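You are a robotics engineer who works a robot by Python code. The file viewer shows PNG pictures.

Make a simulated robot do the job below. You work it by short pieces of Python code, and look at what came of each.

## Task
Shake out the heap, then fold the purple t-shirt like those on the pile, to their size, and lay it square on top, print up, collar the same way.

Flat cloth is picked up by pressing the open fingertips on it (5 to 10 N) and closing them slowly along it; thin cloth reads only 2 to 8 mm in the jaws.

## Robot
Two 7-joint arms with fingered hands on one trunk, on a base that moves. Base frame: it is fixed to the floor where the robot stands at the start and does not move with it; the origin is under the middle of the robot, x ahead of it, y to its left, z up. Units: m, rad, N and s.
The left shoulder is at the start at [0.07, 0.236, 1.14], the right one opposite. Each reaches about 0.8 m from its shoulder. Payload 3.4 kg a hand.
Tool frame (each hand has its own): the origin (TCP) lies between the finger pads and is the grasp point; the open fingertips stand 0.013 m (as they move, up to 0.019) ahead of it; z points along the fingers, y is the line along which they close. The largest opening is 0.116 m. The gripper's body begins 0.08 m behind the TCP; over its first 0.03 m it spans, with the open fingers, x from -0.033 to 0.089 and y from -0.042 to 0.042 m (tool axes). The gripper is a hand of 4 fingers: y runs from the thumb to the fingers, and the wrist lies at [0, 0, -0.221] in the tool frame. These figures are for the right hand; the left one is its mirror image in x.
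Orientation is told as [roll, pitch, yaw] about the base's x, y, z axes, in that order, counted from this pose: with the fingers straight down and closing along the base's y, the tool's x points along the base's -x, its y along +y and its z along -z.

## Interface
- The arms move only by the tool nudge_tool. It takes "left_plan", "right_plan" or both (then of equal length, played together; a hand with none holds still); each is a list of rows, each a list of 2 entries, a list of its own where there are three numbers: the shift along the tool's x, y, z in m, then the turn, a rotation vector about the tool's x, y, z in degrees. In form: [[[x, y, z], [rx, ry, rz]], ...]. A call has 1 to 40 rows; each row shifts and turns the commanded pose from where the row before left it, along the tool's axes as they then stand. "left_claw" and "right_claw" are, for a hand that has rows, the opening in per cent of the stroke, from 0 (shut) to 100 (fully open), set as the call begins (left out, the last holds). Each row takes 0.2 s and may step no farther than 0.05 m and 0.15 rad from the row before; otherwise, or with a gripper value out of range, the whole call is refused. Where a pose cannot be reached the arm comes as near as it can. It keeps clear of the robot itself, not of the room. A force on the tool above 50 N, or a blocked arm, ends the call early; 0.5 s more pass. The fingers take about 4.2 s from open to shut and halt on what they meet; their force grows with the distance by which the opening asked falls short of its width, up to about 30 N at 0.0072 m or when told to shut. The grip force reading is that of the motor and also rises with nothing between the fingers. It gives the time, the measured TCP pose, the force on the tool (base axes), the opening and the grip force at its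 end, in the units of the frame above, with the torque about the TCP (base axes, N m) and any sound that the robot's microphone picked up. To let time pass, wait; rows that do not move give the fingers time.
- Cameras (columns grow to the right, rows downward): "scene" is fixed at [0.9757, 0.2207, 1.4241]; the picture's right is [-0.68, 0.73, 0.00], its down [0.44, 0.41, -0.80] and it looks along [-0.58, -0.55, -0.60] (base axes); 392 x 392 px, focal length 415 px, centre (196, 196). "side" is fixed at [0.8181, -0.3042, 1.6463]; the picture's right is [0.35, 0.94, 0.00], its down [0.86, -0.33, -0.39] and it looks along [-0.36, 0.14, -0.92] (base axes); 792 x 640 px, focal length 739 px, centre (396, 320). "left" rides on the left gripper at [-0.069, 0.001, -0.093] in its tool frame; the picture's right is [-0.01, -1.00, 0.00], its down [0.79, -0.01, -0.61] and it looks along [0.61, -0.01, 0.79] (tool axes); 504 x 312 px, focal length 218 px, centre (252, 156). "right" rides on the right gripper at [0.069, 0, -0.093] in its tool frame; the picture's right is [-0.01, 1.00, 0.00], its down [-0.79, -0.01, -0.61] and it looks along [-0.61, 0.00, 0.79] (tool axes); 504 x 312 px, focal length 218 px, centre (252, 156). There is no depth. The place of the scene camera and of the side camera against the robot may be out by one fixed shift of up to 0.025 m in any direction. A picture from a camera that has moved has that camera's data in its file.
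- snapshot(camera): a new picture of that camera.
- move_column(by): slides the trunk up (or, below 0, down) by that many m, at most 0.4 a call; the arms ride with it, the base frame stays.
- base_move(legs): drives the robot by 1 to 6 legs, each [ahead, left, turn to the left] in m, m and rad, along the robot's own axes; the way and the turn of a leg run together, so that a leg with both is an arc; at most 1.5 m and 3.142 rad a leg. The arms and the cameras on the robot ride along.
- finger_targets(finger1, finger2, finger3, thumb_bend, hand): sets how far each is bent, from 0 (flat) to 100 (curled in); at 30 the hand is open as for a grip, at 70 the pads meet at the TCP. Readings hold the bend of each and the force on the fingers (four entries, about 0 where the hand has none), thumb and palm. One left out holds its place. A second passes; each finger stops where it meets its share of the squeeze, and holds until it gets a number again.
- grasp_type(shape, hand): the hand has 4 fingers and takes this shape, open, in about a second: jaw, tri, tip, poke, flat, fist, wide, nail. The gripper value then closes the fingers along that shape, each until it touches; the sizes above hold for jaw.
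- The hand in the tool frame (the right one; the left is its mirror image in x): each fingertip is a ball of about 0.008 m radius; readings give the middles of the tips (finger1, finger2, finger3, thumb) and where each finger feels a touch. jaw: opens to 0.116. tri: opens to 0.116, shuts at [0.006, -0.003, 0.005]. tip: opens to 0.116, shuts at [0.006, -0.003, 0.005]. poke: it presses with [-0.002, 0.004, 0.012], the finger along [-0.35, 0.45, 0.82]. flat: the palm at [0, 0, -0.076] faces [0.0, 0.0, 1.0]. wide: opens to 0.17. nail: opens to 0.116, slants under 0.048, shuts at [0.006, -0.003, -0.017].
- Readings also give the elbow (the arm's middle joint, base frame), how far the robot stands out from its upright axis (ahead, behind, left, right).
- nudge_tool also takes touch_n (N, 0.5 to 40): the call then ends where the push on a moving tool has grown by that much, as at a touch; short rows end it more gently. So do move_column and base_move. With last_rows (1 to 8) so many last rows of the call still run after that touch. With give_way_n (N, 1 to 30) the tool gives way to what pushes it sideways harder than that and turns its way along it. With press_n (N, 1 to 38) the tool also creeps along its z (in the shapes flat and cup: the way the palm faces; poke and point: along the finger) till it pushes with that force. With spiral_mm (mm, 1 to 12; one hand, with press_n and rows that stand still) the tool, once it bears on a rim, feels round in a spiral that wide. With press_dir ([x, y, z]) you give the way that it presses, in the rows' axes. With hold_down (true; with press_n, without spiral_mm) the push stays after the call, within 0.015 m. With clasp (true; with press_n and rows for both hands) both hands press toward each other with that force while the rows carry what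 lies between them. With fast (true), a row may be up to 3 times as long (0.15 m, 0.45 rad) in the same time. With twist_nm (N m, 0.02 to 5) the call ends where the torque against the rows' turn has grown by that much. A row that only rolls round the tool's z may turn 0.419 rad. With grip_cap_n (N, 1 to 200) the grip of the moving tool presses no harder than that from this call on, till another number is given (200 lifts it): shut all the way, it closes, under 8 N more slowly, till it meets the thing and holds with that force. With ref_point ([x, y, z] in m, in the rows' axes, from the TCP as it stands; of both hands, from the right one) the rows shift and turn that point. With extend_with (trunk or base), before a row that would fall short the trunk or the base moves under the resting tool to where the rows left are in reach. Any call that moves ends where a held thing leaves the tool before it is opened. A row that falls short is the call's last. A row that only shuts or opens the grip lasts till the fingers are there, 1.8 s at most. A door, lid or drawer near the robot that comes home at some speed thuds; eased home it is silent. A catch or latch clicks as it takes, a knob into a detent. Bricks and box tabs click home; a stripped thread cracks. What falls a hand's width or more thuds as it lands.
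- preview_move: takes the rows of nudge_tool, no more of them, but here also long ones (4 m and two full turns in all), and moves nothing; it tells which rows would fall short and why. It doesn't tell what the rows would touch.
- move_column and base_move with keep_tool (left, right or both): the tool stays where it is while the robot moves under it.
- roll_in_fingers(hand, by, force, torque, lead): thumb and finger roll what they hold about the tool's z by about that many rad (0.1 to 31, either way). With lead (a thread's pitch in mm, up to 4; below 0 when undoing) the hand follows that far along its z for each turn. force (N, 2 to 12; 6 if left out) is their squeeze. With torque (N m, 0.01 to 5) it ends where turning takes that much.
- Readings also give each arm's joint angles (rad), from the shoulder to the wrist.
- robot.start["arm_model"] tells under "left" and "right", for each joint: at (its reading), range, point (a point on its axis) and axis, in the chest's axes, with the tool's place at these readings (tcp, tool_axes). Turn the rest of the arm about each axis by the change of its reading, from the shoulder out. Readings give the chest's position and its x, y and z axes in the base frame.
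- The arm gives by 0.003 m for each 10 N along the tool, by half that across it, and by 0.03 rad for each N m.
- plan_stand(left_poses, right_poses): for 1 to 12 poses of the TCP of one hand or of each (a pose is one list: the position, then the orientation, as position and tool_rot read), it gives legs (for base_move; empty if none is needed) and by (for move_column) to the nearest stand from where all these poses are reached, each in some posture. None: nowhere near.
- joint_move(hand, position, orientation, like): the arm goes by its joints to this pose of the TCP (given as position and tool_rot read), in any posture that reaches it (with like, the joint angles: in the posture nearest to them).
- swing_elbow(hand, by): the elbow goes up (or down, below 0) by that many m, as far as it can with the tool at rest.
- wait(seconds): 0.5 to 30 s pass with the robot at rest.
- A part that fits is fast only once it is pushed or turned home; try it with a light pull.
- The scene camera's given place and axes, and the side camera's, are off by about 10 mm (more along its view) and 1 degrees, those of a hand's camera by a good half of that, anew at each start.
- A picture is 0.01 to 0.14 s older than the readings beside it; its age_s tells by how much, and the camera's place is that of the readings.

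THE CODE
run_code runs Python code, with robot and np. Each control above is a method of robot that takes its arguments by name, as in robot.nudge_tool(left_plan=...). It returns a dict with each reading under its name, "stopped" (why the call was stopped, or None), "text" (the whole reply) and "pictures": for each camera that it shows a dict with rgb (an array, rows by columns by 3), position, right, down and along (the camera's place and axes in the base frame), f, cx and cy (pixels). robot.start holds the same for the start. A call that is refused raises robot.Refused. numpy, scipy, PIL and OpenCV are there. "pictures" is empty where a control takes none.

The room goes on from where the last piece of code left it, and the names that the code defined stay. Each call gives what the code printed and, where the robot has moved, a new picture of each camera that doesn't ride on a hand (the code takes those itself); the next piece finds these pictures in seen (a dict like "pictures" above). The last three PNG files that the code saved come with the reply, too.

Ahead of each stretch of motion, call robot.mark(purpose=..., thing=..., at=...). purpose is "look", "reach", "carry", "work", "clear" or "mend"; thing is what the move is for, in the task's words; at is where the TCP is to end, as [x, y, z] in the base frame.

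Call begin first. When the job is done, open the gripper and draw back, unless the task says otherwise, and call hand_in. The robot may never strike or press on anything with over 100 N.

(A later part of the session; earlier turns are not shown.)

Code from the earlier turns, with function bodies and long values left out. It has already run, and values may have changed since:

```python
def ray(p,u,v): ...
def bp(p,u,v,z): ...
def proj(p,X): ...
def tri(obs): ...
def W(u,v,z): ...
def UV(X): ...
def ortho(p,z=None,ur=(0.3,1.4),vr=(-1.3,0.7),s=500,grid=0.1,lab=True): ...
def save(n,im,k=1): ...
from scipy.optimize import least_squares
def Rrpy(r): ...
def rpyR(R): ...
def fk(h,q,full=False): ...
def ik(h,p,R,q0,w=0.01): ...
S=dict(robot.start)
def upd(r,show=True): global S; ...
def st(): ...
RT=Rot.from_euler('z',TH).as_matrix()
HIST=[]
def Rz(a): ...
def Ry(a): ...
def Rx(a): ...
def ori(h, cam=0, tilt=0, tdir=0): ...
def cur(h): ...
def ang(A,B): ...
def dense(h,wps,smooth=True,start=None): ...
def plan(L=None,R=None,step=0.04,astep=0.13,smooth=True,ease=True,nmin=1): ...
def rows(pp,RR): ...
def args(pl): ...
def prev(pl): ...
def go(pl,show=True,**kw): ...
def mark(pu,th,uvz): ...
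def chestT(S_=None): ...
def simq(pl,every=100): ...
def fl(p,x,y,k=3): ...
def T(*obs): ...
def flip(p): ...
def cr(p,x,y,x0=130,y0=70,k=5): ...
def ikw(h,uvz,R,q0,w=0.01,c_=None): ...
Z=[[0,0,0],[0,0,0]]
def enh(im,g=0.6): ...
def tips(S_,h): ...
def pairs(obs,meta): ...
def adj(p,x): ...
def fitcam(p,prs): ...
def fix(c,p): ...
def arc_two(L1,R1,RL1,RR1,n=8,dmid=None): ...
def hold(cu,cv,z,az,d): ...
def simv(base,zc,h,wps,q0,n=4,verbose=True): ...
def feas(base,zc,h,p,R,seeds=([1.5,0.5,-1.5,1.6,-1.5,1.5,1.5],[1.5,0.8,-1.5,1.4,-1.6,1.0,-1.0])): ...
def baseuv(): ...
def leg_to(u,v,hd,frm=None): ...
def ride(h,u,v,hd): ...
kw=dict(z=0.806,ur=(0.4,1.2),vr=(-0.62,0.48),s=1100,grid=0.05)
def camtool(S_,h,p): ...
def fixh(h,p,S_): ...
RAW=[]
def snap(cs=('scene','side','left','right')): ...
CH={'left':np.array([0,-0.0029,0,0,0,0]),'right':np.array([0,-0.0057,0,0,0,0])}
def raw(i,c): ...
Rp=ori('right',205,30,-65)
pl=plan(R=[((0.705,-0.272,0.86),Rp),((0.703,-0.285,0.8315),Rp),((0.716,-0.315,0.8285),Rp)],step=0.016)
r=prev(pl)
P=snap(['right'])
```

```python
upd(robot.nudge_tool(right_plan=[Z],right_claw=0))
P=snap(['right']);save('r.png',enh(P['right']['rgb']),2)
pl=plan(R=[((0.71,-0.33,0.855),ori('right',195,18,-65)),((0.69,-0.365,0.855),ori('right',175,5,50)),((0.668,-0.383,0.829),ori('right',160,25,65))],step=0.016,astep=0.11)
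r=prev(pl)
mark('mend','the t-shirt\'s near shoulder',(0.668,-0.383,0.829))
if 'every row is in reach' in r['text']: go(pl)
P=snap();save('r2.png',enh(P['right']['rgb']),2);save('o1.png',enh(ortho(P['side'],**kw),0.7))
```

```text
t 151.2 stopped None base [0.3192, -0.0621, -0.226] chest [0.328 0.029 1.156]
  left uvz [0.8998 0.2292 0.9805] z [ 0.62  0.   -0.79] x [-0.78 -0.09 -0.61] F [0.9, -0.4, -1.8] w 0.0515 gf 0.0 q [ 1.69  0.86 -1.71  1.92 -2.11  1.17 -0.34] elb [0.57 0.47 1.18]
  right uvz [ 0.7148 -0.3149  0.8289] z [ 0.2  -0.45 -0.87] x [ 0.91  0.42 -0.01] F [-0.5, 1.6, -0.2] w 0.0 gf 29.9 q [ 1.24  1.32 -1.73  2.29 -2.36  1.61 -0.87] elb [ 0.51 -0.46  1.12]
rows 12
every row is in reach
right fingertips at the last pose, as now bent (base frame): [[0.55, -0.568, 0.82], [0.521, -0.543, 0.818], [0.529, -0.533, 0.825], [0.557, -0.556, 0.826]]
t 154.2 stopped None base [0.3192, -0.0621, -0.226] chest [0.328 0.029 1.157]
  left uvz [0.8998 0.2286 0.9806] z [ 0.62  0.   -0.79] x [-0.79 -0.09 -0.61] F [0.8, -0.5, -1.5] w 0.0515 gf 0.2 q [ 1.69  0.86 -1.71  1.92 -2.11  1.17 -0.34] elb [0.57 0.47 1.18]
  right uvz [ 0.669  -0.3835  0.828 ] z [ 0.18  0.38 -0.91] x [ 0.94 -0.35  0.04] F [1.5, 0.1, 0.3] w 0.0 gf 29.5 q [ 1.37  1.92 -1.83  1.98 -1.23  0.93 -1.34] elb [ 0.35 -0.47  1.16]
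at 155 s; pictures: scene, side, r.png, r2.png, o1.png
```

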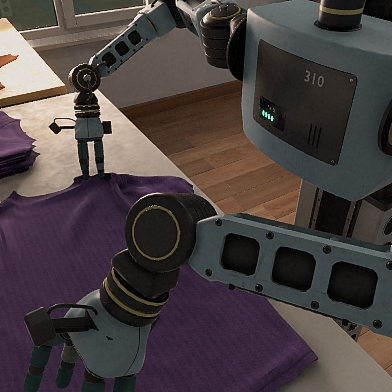

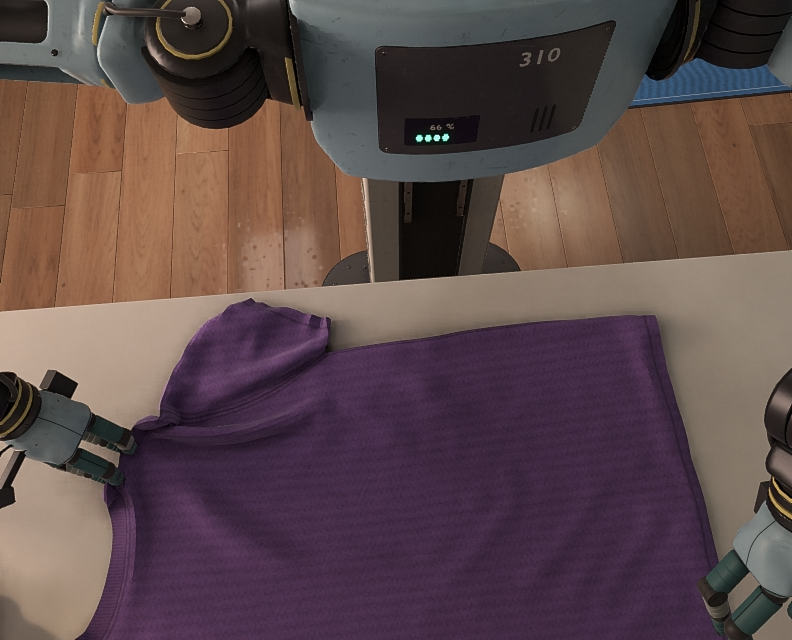

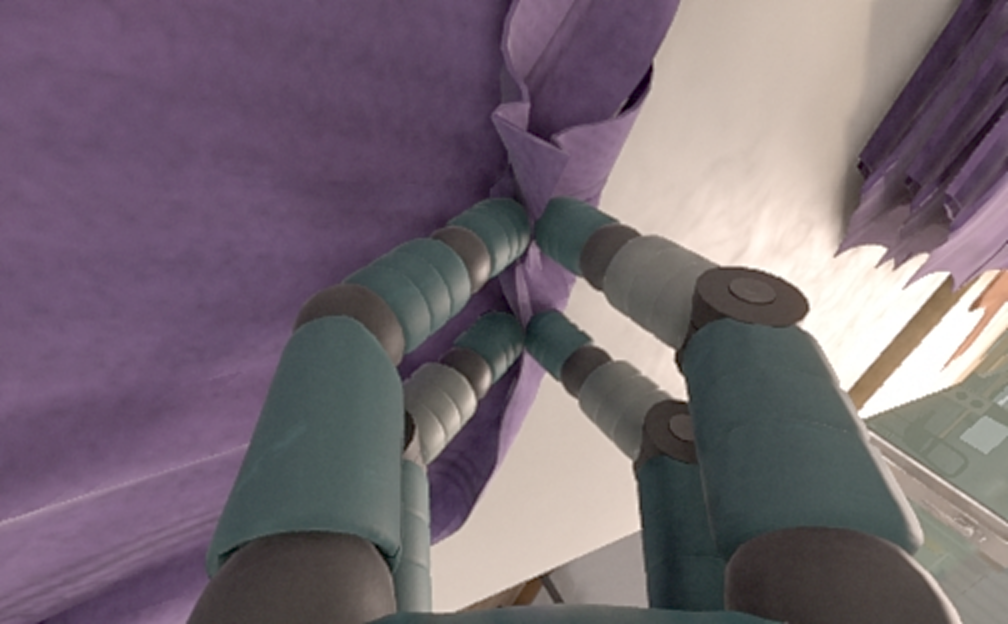

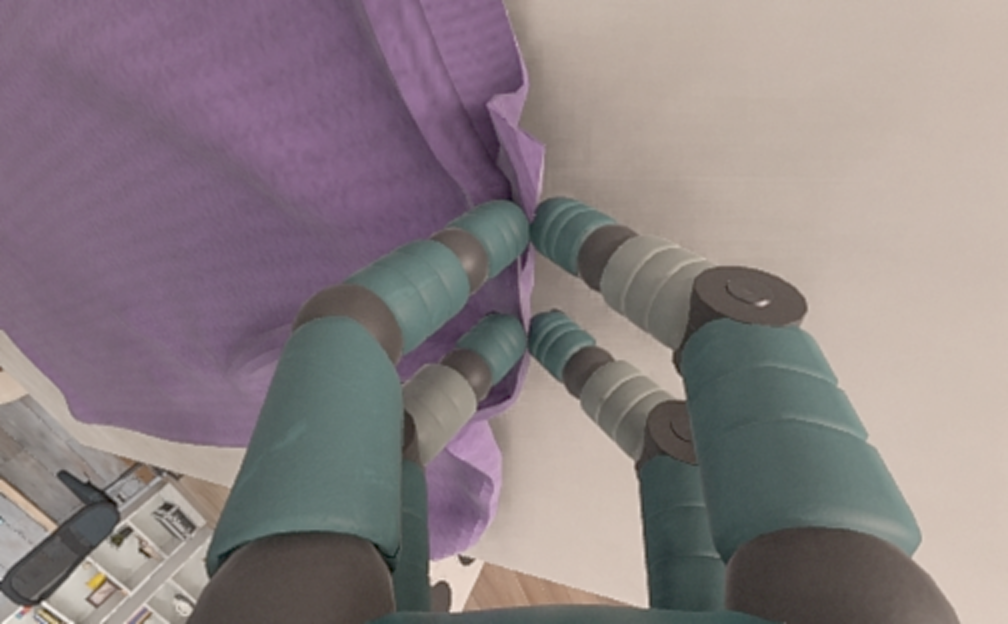

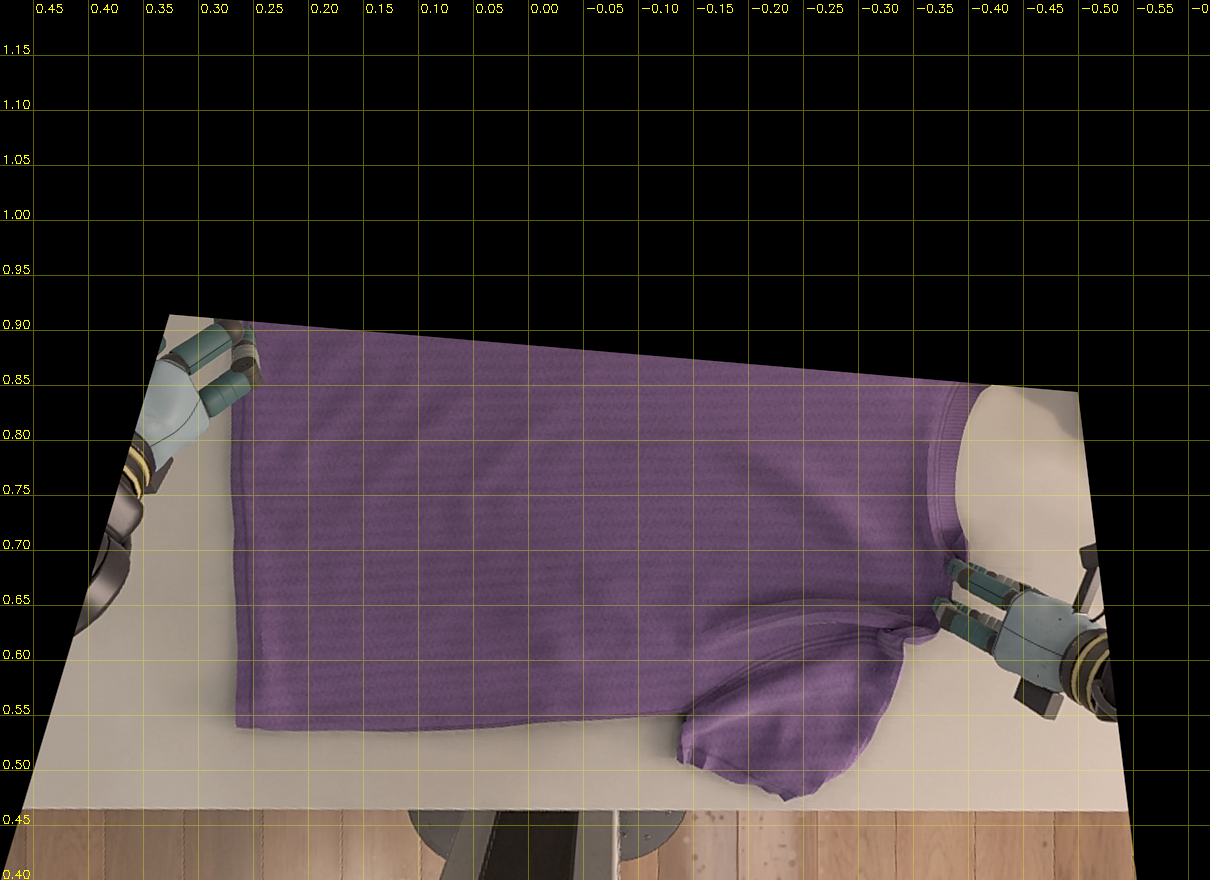

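```python
mark('clear','the t-shirt\'s near shoulder',(0.66,-0.41,0.86))
upd(robot.nudge_tool(right_plan=[Z],right_claw=20),False)
pl=plan(R=[((0.662,-0.402,0.842),None),((0.68,-0.40,0.90),ori('right',165,20,50)),((0.85,-0.30,0.98),ori('right',175,30,10)),((0.98,-0.245,0.99),ori('right',180,45,0))],step=0.035)
r=prev(pl)
mark('reach','the t-shirt\'s far sleeve',(0.98,-0.245,0.99))
if 'every row is in reach' in r['text']: go(pl,right_claw=70)
P=snap();save('r.png',enh(P['right']['rgb']),3);save('o1.png',enh(ortho(P['side'],**kw),0.7));save('o2.png',enh(ortho(P['right'],**kw),0.8))
```

```text
rows 13
every row is in reach
right fingertips at the last pose, as now bent (base frame): [[0.886, -0.526, 1.0], [0.86, -0.519, 0.973], [0.871, -0.48, 0.973], [0.896, -0.488, 1.0]]
t 160.3 stopped None base [0.3192, -0.0621, -0.226] chest [0.329 0.029 1.157]
  left uvz [0.8998 0.2292 0.9805] z [ 0.62  0.   -0.79] x [-0.78 -0.09 -0.61] F [0.7, -0.3, -1.5] w 0.0515 gf 0.0 q [ 1.69  0.86 -1.71  1.92 -2.11  1.17 -0.34] elb [0.57 0.47 1.18]
  right uvz [ 0.9784 -0.244   0.9905] z [ 0.71  0.   -0.71] x [0.71 0.   0.71] F [0.9, 1.4, 0.0] w 0.0825 gf 0.1 q [ 1.45  1.08 -1.44  1.76 -2.2   1.03 -0.7 ] elb [ 0.57 -0.42  1.14]
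at 160 s; pictures: scene, side, r.png, o1.png, o2.png
```

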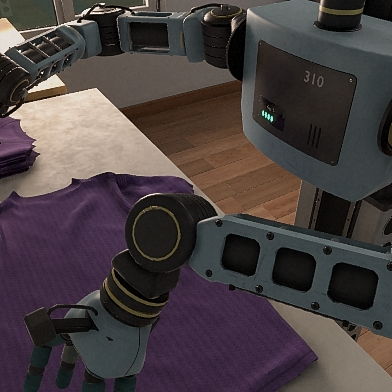

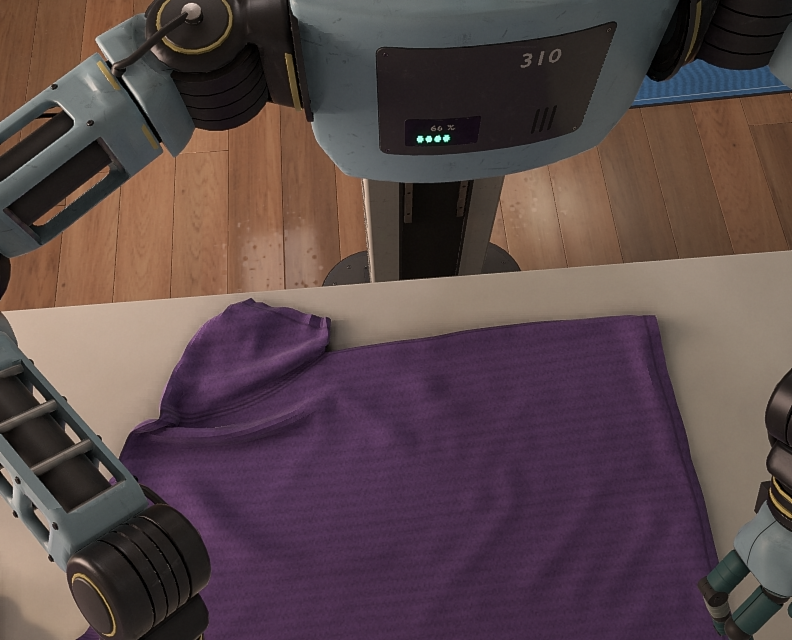

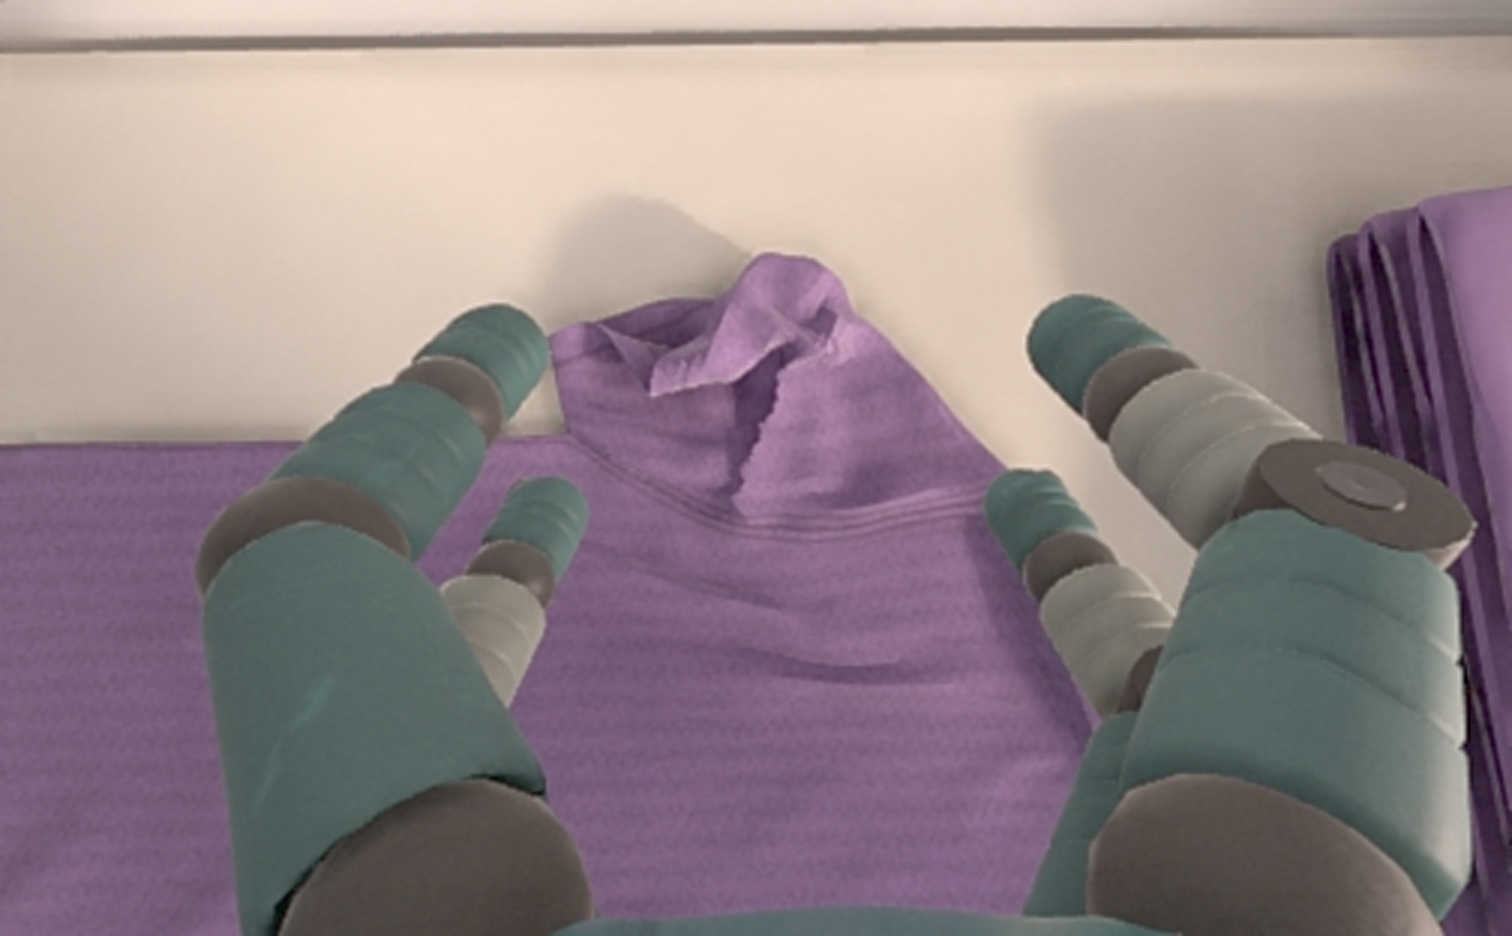

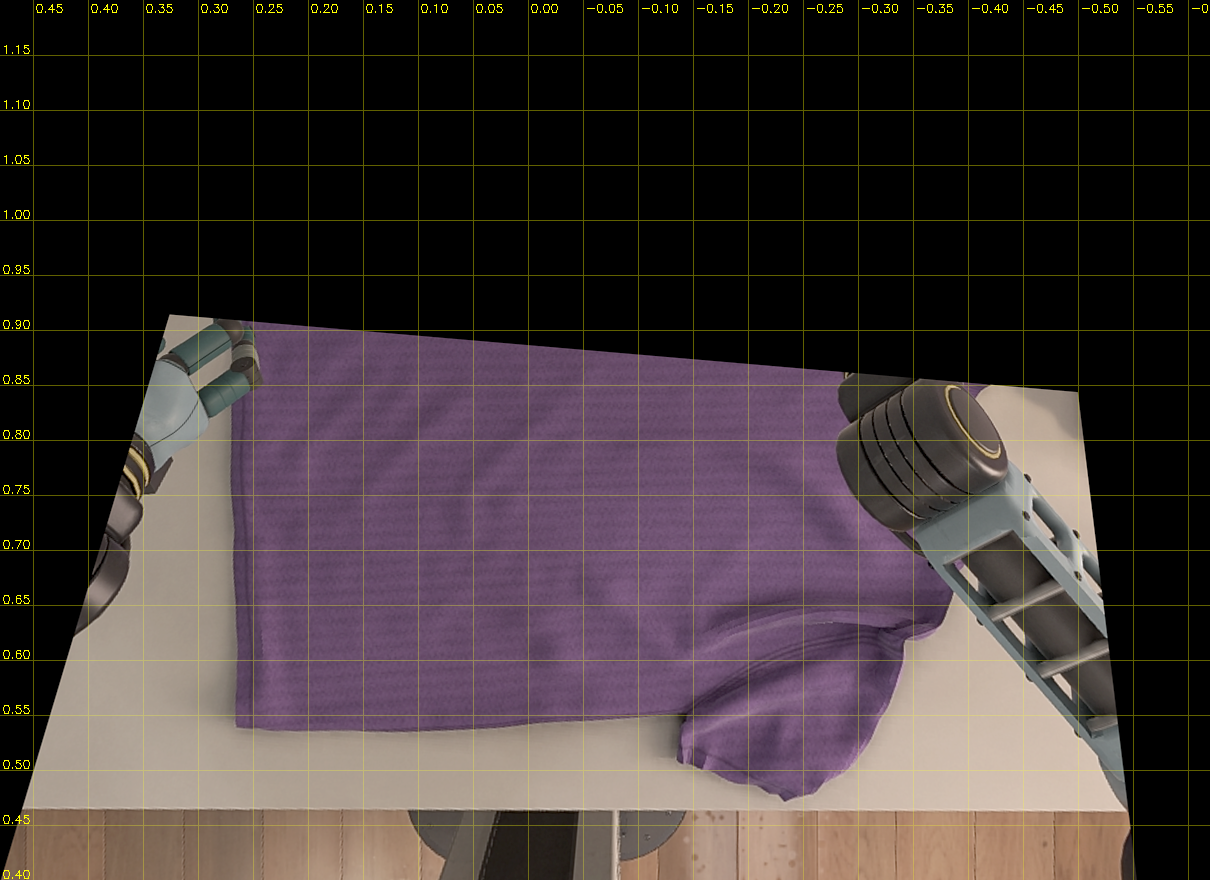

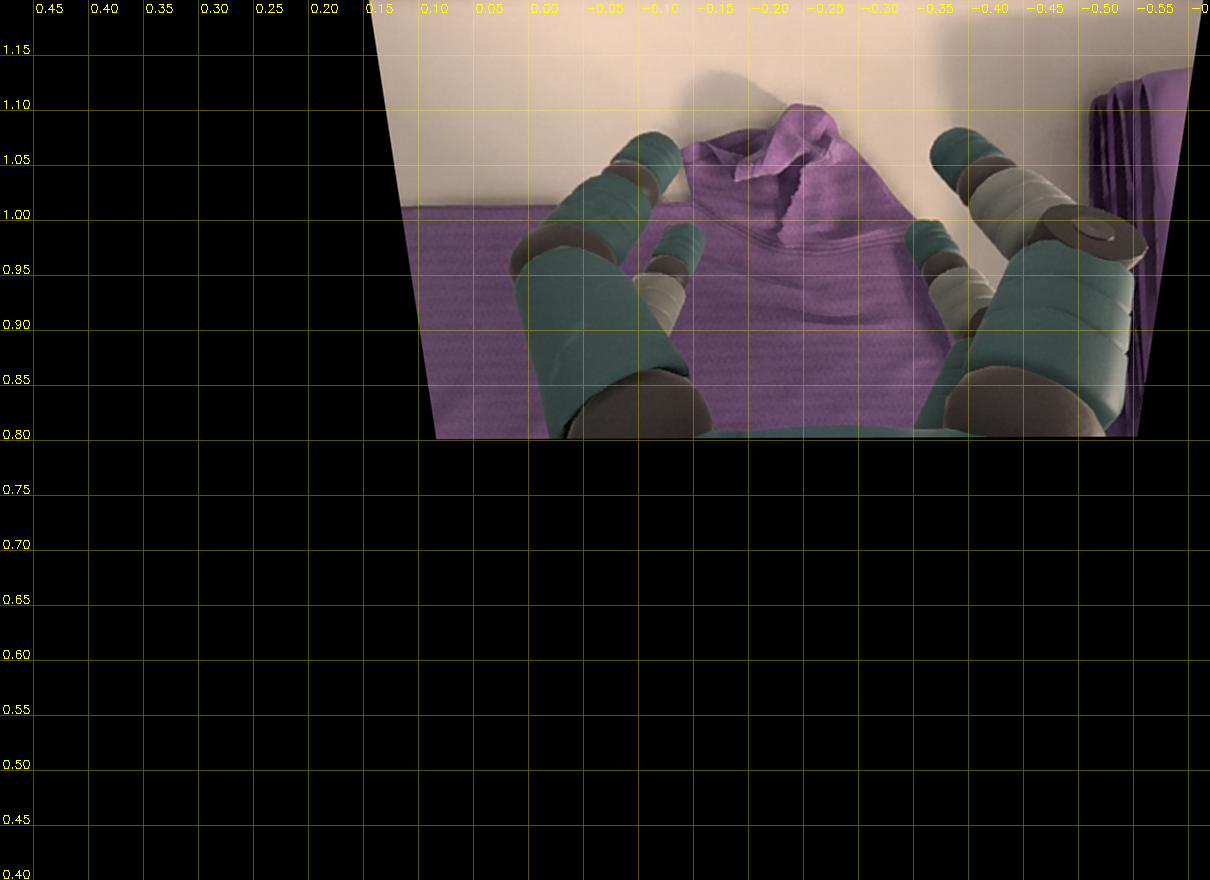

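```python
def hist(i,c):
    S_,r=HIST[i];return fixh(c,r[c],S_)
for i,(S_,r) in enumerate(HIST): print(i,S_['clock'],list(r.keys())[:4],end=' | ')
print()
for i,(S_,r) in enumerate(RAW): print(i,S_['clock'],list(r.keys())[:4],end=' | ')
print()
A=hist(2,'right')
iC=[i for i,(S_,r) in enumerate(HIST) if abs(S_['clock']-104.3)<0.01][0];C=hist(iC,'right')
iD=[i for i,(S_,r) in enumerate(RAW) if abs(S_['clock']-123.3)<0.01][0];D=raw(iD,'left')
print('tip');T(fl(A,770,372),(C,1445/3,505/3))
print('peak');T(fl(A,792,308),(C,1468/3,340/3))
print('farleft');T(fl(A,611,243),(C,1143/3,138/3),(P['right'],1420/3,203/3))
print('lneck');T(fl(A,686,592),fl(D,712,142))
print('lcorner');T(fl(A,580,538),fl(D,637,160))
print('rneck');T(fl(A,925,573),fl(D,748,75))
print('rcorner');T(fl(A,1012,503),fl(D,732,42))
for z in (0.85,0.86): print([np.round(UV(bp(*fl(A,x,y),z))[:2],3) for x,y in [(610,243),(905,230),(580,538),(1012,503),(686,592),(925,573)]])
print('sleeve');Pb=raw(iD,'right')
T((P['right'],650/3,394/3),(Pb,612/3,165/3));T((P['right'],765/3,255/3),(Pb,722/3,25/3));T((P['right'],552/3,337/3),(Pb,517/3,106/3));T((P['right'],570/3,435/3),(Pb,533/3,203/3))
```

```text
0 0.0 ['scene', 'side', 'left', 'right'] | 1 2.5 ['scene', 'side', 'left', 'right'] | 2 6.5 ['scene', 'side', 'left', 'right'] | 3 9.5 ['scene', 'side', 'left', 'right'] | 4 11.9 ['right'] | 5 12.5 ['right'] | 6 19.6 ['right'] | 7 23.2 ['right'] | 8 27.2 ['scene', 'side', 'left', 'right'] | 9 34.6 ['scene', 'side', 'left', 'right'] | 10 34.6 ['scene', 'side', 'left', 'right'] | 11 41.8 ['scene', 'side', 'left', 'right'] | 12 41.8 ['scene', 'side', 'left', 'right'] | 13 46.2 ['scene', 'side', 'left', 'right'] | 14 47.7 ['left', 'side'] | 15 47.7 ['left', 'side'] | 16 52.2 ['left', 'side'] | 17 56.1 ['left', 'side'] | 18 61.8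 ['scene', 'side', 'left', 'right'] | 19 68.0 ['scene', 'side', 'left', 'right'] | 20 74.1 ['scene', 'side', 'left', 'right'] | 21 80.0 ['scene', 'side', 'left', 'right'] | 22 85.5 ['scene', 'side', 'left', 'right'] | 23 91.2 ['scene', 'side', 'left', 'right'] | 24 95.1 ['scene', 'side', 'left', 'right'] | 25 100.6 ['scene', 'side', 'left', 'right'] | 26 100.6 ['scene', 'side', 'left', 'right'] | 27 104.3 ['scene', 'side', 'left', 'right'] | 28 108.1 ['right', 'side'] | 29 110.0 ['scene', 'side', 'left', 'right'] | 
0 112.6 ['left', 'right'] | 1 117.5 ['left', 'right'] | 2 120.4 ['right', 'side', 'scene'] | 3 123.3 ['scene', 'side', 'left', 'right'] | 4 129.3 ['scene', 'side', 'left', 'right'] | 5 130.8 ['right'] | 6 133.4 ['right'] | 7 141.0 ['scene', 'side', 'left', 'right'] | 8 146.0 ['scene', 'side', 'left', 'right'] | 9 148.7 ['right'] | 10 151.2 ['right'] | 11 154.2 ['scene', 'side', 'left', 'right'] | 12 160.3 ['scene', 'side', 'left', 'right'] | 
tip
[ 0.929 -0.651  0.847] [array([-0.9,  1.5]), array([-3.1,  1.6])]
peak
[ 1.012 -0.672  0.841] [array([-0.8,  1.7]), array([-3.7,  2.2])]
farleft
[ 1.104 -0.51   0.847] [array([-1.1,  2.7]), array([-2.4,  2.5]), array([-3.1,  2.8])]
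lneck
[ 0.746 -0.595  0.85 ] [array([0.4, 2.2]), array([-1.6, -0.6])]
lcorner
[ 0.777 -0.531  0.861] [array([0.6, 2.8]), array([-2.3, -1.1])]
rneck
[ 0.755 -0.734  0.856] [array([0.7, 3. ]), array([-1.9, -0.7])]
rcorner
[ 0.79  -0.79   0.871] [array([0.2, 0.9]), array([-0.5, -0.2])]
[array([ 1.086, -0.509]), array([ 1.105, -0.777]), array([ 0.778, -0.529]), array([ 0.802, -0.8  ]), array([ 0.742, -0.596]), array([ 0.753, -0.736])]
[array([ 1.071, -0.513]), array([ 1.089, -0.773]), array([ 0.772, -0.532]), array([ 0.795, -0.795]), array([ 0.736, -0.597]), array([ 0.747, -0.733])]
sleeve
[ 1.04  -0.183  0.79 ] [array([-1. ,  0.2]), array([ 0.9, -0.2])]
[ 1.109 -0.241  0.797] [array([-0.2,  0. ]), array([ 0.2, -0.1])]
[ 1.066 -0.137  0.8  ] [array([-1.1,  0.1]), array([ 1., -0.])]
[ 1.019 -0.144  0.793] [array([-2.1,  0.3]), array([ 1.9, -0.2])]
at 160 s; pictures: none, as the robot has not moved
```

```python
def hv(i,c,x,y,k,fl_=False,src=None):
    S_,r=(src or HIST)[i];u,v=(504-x/k,312-y/k) if fl_ else (x/k,y/k);return (c,S_,r[c],u,v)
def rv(i,c,x,y,k,fl_=False): return hv(i,c,x,y,k,fl_,RAW)
tracks=[([hv(2,'right',770,372,3,1),hv(27,'right',1445,505,3),hv(19,'right',968,428,2)],None),
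([hv(2,'right',792,308,3,1),hv(27,'right',1468,340,3)],None),
([hv(2,'right',686,592,3,1),rv(3,'left',712,142,3,1),hv(26,'left',588,63,2,1),hv(2,'left',680,38,3,1)],None),
([hv(2,'right',925,573,3,1),rv(3,'left',748,75,3,1)],None),
([hv(2,'right',680,618,3,1),rv(3,'left',714,195,3,1),hv(26,'left',558,126,2,1),hv(1,'right',328,297,2),hv(2,'left',677,95,3,1)],None),
([hv(2,'right',902,605,3,1),rv(3,'left',757,125,3,1)],None),
([hv(27,'right',83,231,3),hv(29,'right',497,256,2)],0.804),
([hv(29,'left',588,518,2,1),('scene',None,HIST[29][1]['scene'],250,314)],0.804),
([rv(3,'right',660,470,3),('scene',None,raw(3,'scene'),157/6,160+545/6),rv(3,'left',208,538,3,1),rv(4,'right',760,570,3)],None),
([rv(3,'right',762,766,3),('scene',None,raw(3,'scene'),535/6,160+338/6),('side',None,raw(3,'side'),140+293/3,280+688/3)],None),
([rv(8,'right',660,300,3),('scene',None,raw(8,'scene'),450/6,140+440/6)],None),
([hv(3,'right',130+740/5,70+800/5,1,1),hv(1,'right',305+170/7,60+168/7,1),hv(0,'right',180+160/7,110+100/7,1)],None),
]
S29=HIST[29][0]
ft={'right':(camtool(S29,'right',HIST[29][1]['right']),[(476/2,230/2),(574/2,230/2),(484/2,340/2),(564/2,340/2)]),'left':(camtool(S29,'left',HIST[29][1]['left']),[(504-x/2,312-y/2) for x,y in [(466,409),(572,409),(472,274),(562,274)]])}
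def camx(o,xs):
    c,S_,p,u,v=o
    if c not in xs: return p
    R=Rrpy(S_[c+'_tool_rot']);x=xs[c];return adj(p,np.r_[R@x[:3],R@x[3:]])
X0=np.concatenate([tri([(camx(o,CH),o[3],o[4]) for o in t])[0] for t,z in tracks])
def fb(x):
    xs={'left':x[:6],'right':x[6:12]};r=[]
    for k,(t,z) in enumerate(tracks):
        X=x[12+3*k:15+3*k]
        for o in t: r+=list((proj(camx(o,xs),X)-[o[3],o[4]])/1.0)
        if z: r.append((X[2]-z)/0.002)
    for h,(q,pts) in ft.items():
        d=(proj(adj(q,xs[h]),np.array(S29[h+'_fingertips'])[[3,0,2,1]])-np.array(pts)).mean(0);r+=[d[0]/0.7,d[1]/2.5]
    for h in xs: r+=list(xs[h][:3]/0.005)+list(xs[h][3:]/0.01)
    return np.array(r)
s=least_squares(fb,np.r_[np.zeros(12),X0],loss='soft_l1')
print(np.round(s.x[:12],4));print(np.round(s.fun,1))
for k in range(len(tracks)): print(k,np.round(UV(s.x[12+3*k:15+3*k]),3))
```

```text
[ 0.0036 -0.0004  0.0043 -0.0048 -0.0048  0.0014  0.0006 -0.0014  0.004
 -0.0003 -0.0128  0.0109]
[ 0.2  0.9 -0.6 -0.   1.4  0.6 -0.2  0.4 -0.1  0.1 -0.9 -1.5 -1.   1.8
  1.9  0.5  0.7 -4.6  0.1  0.4 -0.6 -0.2  0.5 -0.7 -0.1 -0.   0.1 -0.
 -3.5  1.4  0.3 -0.8 -0.1 -0.3  0.5  0.1  0.9  0.4 -0.3 -0.2  2.6  0.
 -0.3 -0.6 -1.8 -0.4 -0.3 -0.3 -0.8 -1.8 -0.6  2.4 -2.   0.1 -5.2 -1.1
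  0.4 -0.1 -1.3 -0.4  0.1 -0.4  0.8 -0.4 -0.3  0.4  0.1 -0.6  0.2 -0.2
  6.   0.8 -0.1 -0.4  0.7 -0.1  0.9 -0.5 -0.5  0.1  0.1 -0.3  0.8 -0.
 -1.3  1.1]
0 [ 0.928 -0.648  0.85 ]
1 [ 1.009 -0.67   0.844]
2 [ 0.742 -0.596  0.85 ]
3 [ 0.754 -0.733  0.852]
4 [ 0.747 -0.586  0.809]
5 [ 0.752 -0.726  0.812]
6 [1.033 0.051 0.809]
7 [0.579 0.137 0.803]
8 [ 0.877 -0.212  0.815]
9 [ 0.73  -0.252  0.807]
10 [ 0.753 -0.276  0.809]
11 [ 0.601 -0.224  0.801]
at 160 s; pictures: none, as the robot has not moved
```

```python
CH={'left':s.x[:6].copy(),'right':s.x[6:12].copy()}
A=hist(2,'right')
print([np.round(UV(bp(*fl(A,x,y),0.850))[:2],3) for x,y in [(610,243),(905,230),(580,538),(1012,503),(686,592),(925,573),(592,400),(965,380)]])
kp=dict(z=0.85,ur=(0.68,1.18),vr=(-0.9,-0.42),s=1600,grid=0.05)
save('p.png',np.hstack([enh(ortho(A,**kp),0.8),enh(ortho(hist(19,'right'),**kp),0.8)]))
P={c:raw(-1,c) for c in ['scene','side','left','right']}
kw=dict(z=0.804,ur=(0.4,1.25),vr=(-0.62,0.48),s=1100,grid=0.05)
a=ortho(P['right'],**kw);b=ortho(P['left'],**kw);c=ortho(P['side'],**kw)
m=a.copy();m[:,:470]=b[:,:470];m[440:]=c[440:]
save('o2.png',enh(m,0.7))
```

```text
[array([ 1.095, -0.51 ]), array([ 1.111, -0.78 ]), array([ 0.782, -0.528]), array([ 0.803, -0.798]), array([ 0.745, -0.594]), array([ 0.754, -0.734]), array([ 0.899, -0.52 ]), array([ 0.914, -0.792])]
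at 160 s; pictures: p.png, o2.png
```

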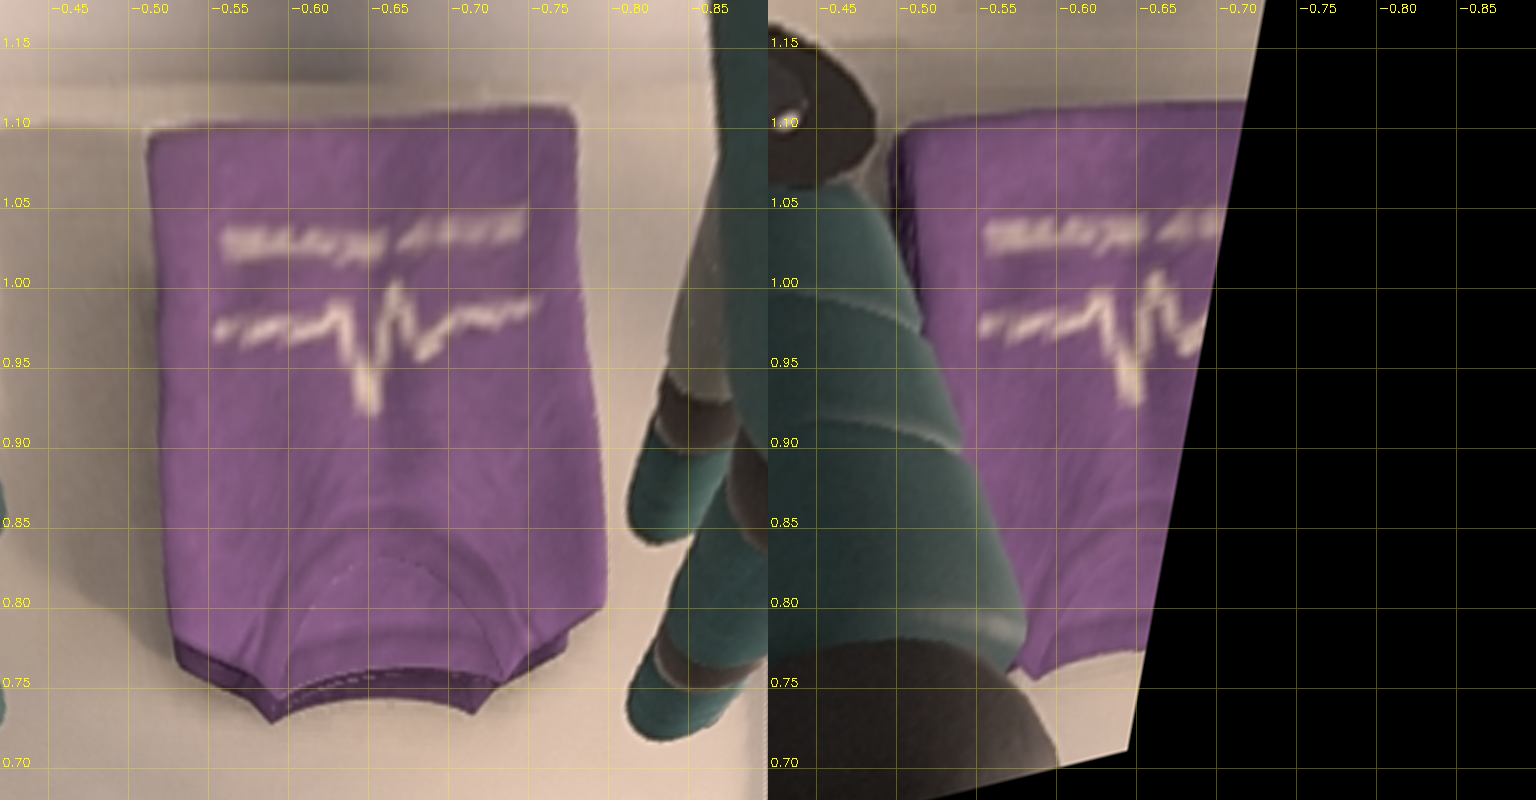

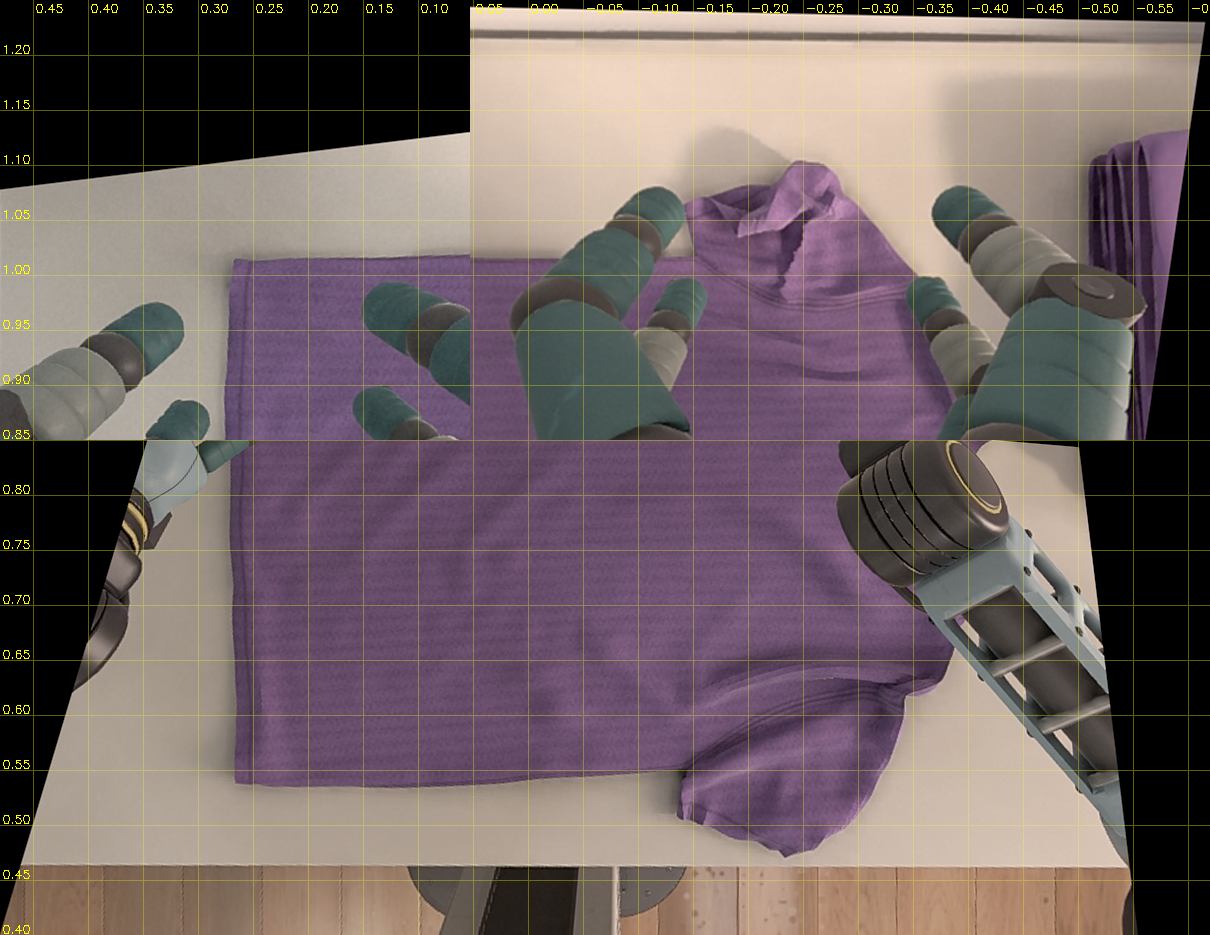

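```python
def tcp_for(h,R,c):
    # TCP such that the middle of the lower finger pair is at c (table frame)
    Rt=RT.T@R;o=[Rt@np.array([sx*0.019,0,0.005]) for sx in (1,-1)]
    return np.array(c)-min(o,key=lambda a:a[2])
RLf=ori('left',180,35,0);RRf=ori('right',180,45,0)
tl=tcp_for('left',RLf,(0.994,0.257,0.8115));tr=tcp_for('right',RRf,(1.078,-0.246,0.8125))
print(tl,tr)
pl=plan(L=[(tl+[-0.012,0,0.05],RLf),(tl+[0,0,0.012],RLf)],R=[(tr+[-0.015,0,0.06],RRf),(tr+[0,0,0.012],RRf)],step=0.028)
r=prev(pl)
mark('reach','the t-shirt\'s far hem corner and sleeve',tl)
if 'every row is in reach' in r['text']: go(pl,left_claw=26,right_claw=45)
P=snap(['left','right']);save('l.png',enh(P['left']['rgb']),2);save('r.png',enh(P['right']['rgb']),2)
```

```text
[1.00669601 0.257      0.82649371] [ 1.08789949 -0.246       0.82947056]
rows 7
every row is in reach
left fingertips at the last pose, as now bent (base frame): [[1.066, -0.001, 0.846], [1.036, 0.008, 0.824], [1.017, -0.057, 0.825], [1.047, -0.066, 0.846]]
right fingertips at the last pose, as now bent (base frame): [[0.983, -0.585, 0.851], [0.957, -0.578, 0.824], [0.984, -0.485, 0.824], [1.009, -0.492, 0.851]]
t 162.4 stopped None base [0.3192, -0.0621, -0.226] chest [0.33  0.029 1.157]
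  left uvz [1.0069 0.2566 0.8386] z [ 0.57 -0.   -0.82] x [-0.82  0.01 -0.57] F [1.0, -0.6, -1.2] w 0.0295 gf 0.0 q [ 1.42  0.55 -1.76  1.18 -2.07  0.8  -0.72] elb [0.62 0.4  1.11]
  right uvz [ 1.0884 -0.246   0.8413] z [ 0.71 -0.   -0.71] x [ 0.71 -0.    0.71] F [1.0, 0.8, 0.2] w 0.0515 gf 0.0 q [ 1.24  0.6  -1.49  0.89 -2.17  0.61 -0.94] elb [ 0.64 -0.32  1.08]
at 163 s; pictures: scene, side, l.png, r.png
```

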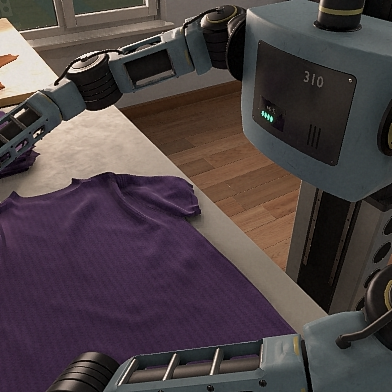

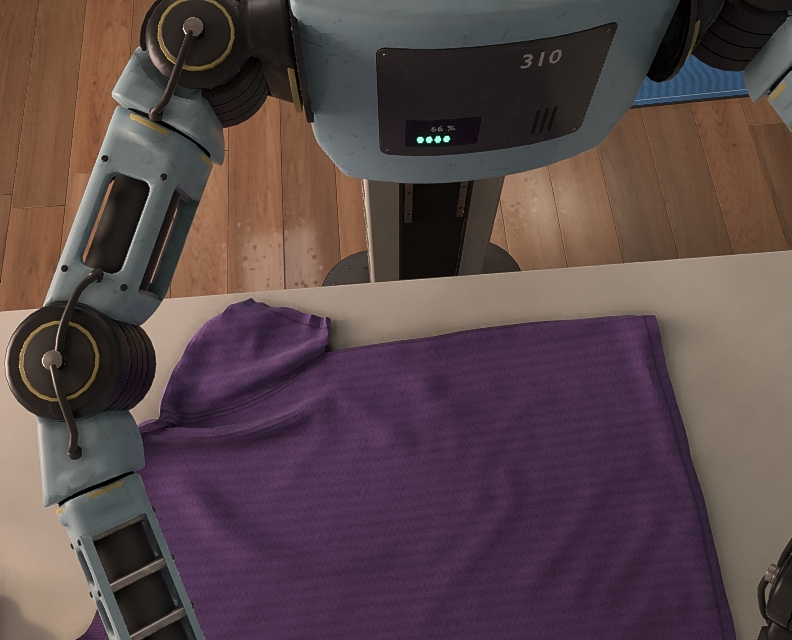

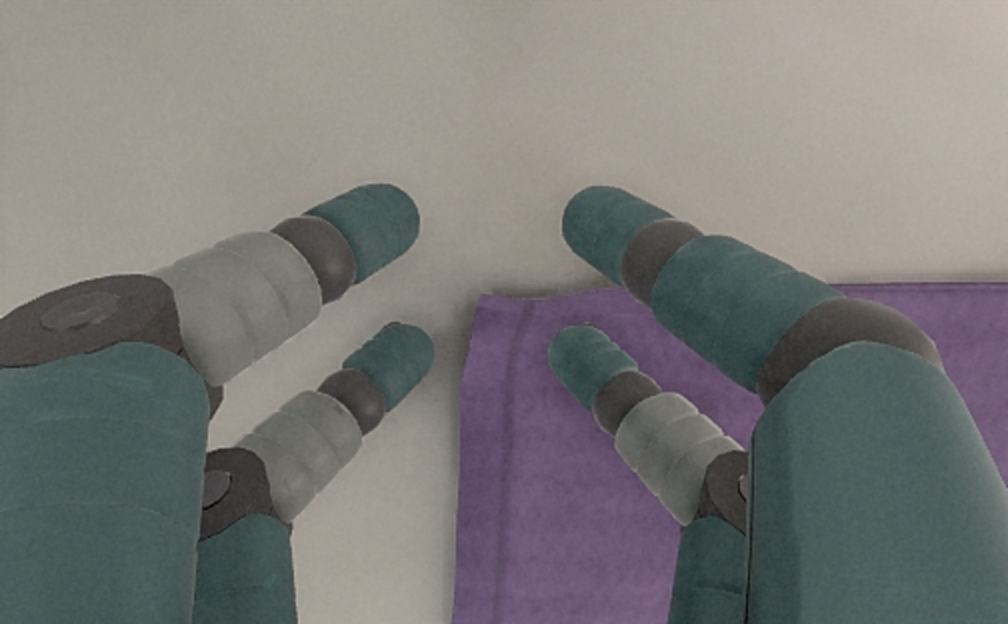

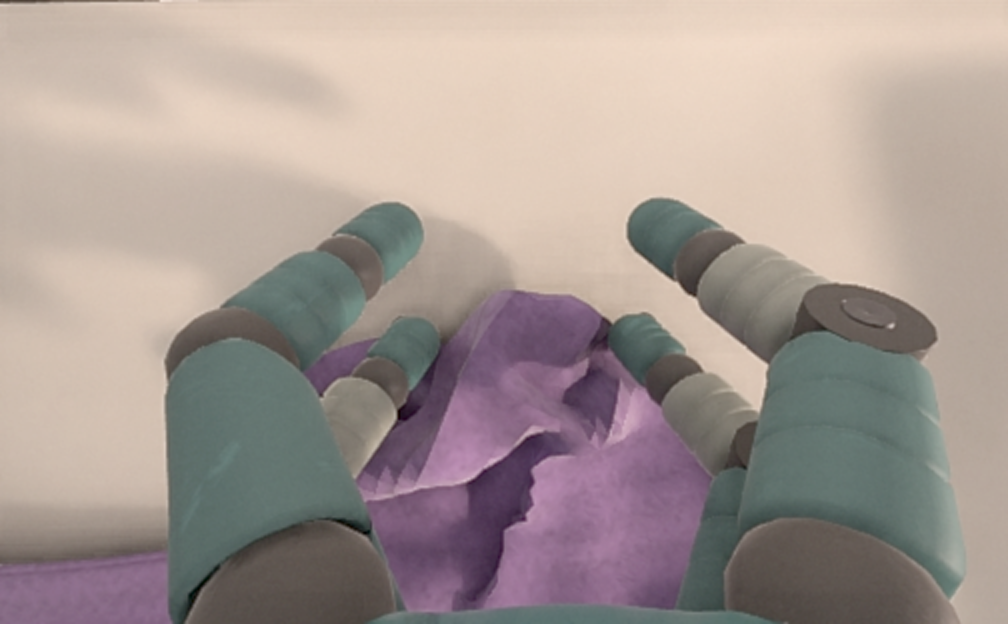

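```python
go(plan(L=[(tl+[-0.002,-0.002,0.0005],RLf)],R=[(tr+[-0.014,0,0.0005],RRf)],step=0.008),False)
upd(robot.nudge_tool(left_plan=[Z]*5,right_plan=[Z]*5,press_n=5))
print(tips(S,'left')[:,2],tips(S,'right')[:,2])
upd(robot.nudge_tool(left_plan=[Z]*3,right_plan=[Z]*3,left_claw=0,right_claw=0,press_n=5))
print(tips(S,'left')[:,2],tips(S,'right')[:,2])
P=snap(['left','right']);save('l.png',enh(P['left']['rgb']),2);save('r.png',enh(P['right']['rgb']),2)
```

```text
t 165.8 stopped None base [0.3192, -0.0621, -0.226] chest [0.328 0.029 1.157]
  left uvz [1.0074 0.255  0.8248] z [ 0.57  0.   -0.82] x [-0.82 -0.   -0.57] F [-0.7, 0.0, 4.4] w 0.0295 gf 0.0 q [ 1.39  0.52 -1.76  1.14 -2.08  0.78 -0.71] elb [0.62 0.39 1.1 ]
  right uvz [ 1.0785 -0.2459  0.8264] z [ 0.71  0.01 -0.71] x [0.71 0.   0.71] F [-0.1, 1.1, 3.7] w 0.0515 gf 0.0 q [ 1.21  0.61 -1.49  0.92 -2.2   0.58 -0.91] elb [ 0.64 -0.32  1.07]
[0.8314347  0.81025055 0.80961377 0.83157637] [0.83632204 0.80991288 0.80947249 0.83658349]
t 171.4 stopped None base [0.3192, -0.0621, -0.226] chest [0.328 0.03  1.157]
  left uvz [1.0081 0.2551 0.8249] z [ 0.57  0.   -0.82] x [-0.82 -0.   -0.57] F [0.7, -0.7, 4.9] w 0.0 gf 29.8 q [ 1.39  0.51 -1.76  1.13 -2.08  0.78 -0.71] elb [0.63 0.39 1.1 ]
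  right uvz [ 1.0806 -0.246   0.8254] z [ 0.71  0.   -0.71] x [0.71 0.   0.71] F [0.2, 2.2, 5.6] w 0.0 gf 30.1 q [ 1.21  0.6  -1.49  0.89 -2.19  0.58 -0.92] elb [ 0.64 -0.32  1.07]
[0.83083044 0.81031337 0.81142662 0.8312093 ] [0.83451179 0.81025414 0.81007464 0.83512927]
at 172 s; pictures: scene, side, l.png, r.png
```

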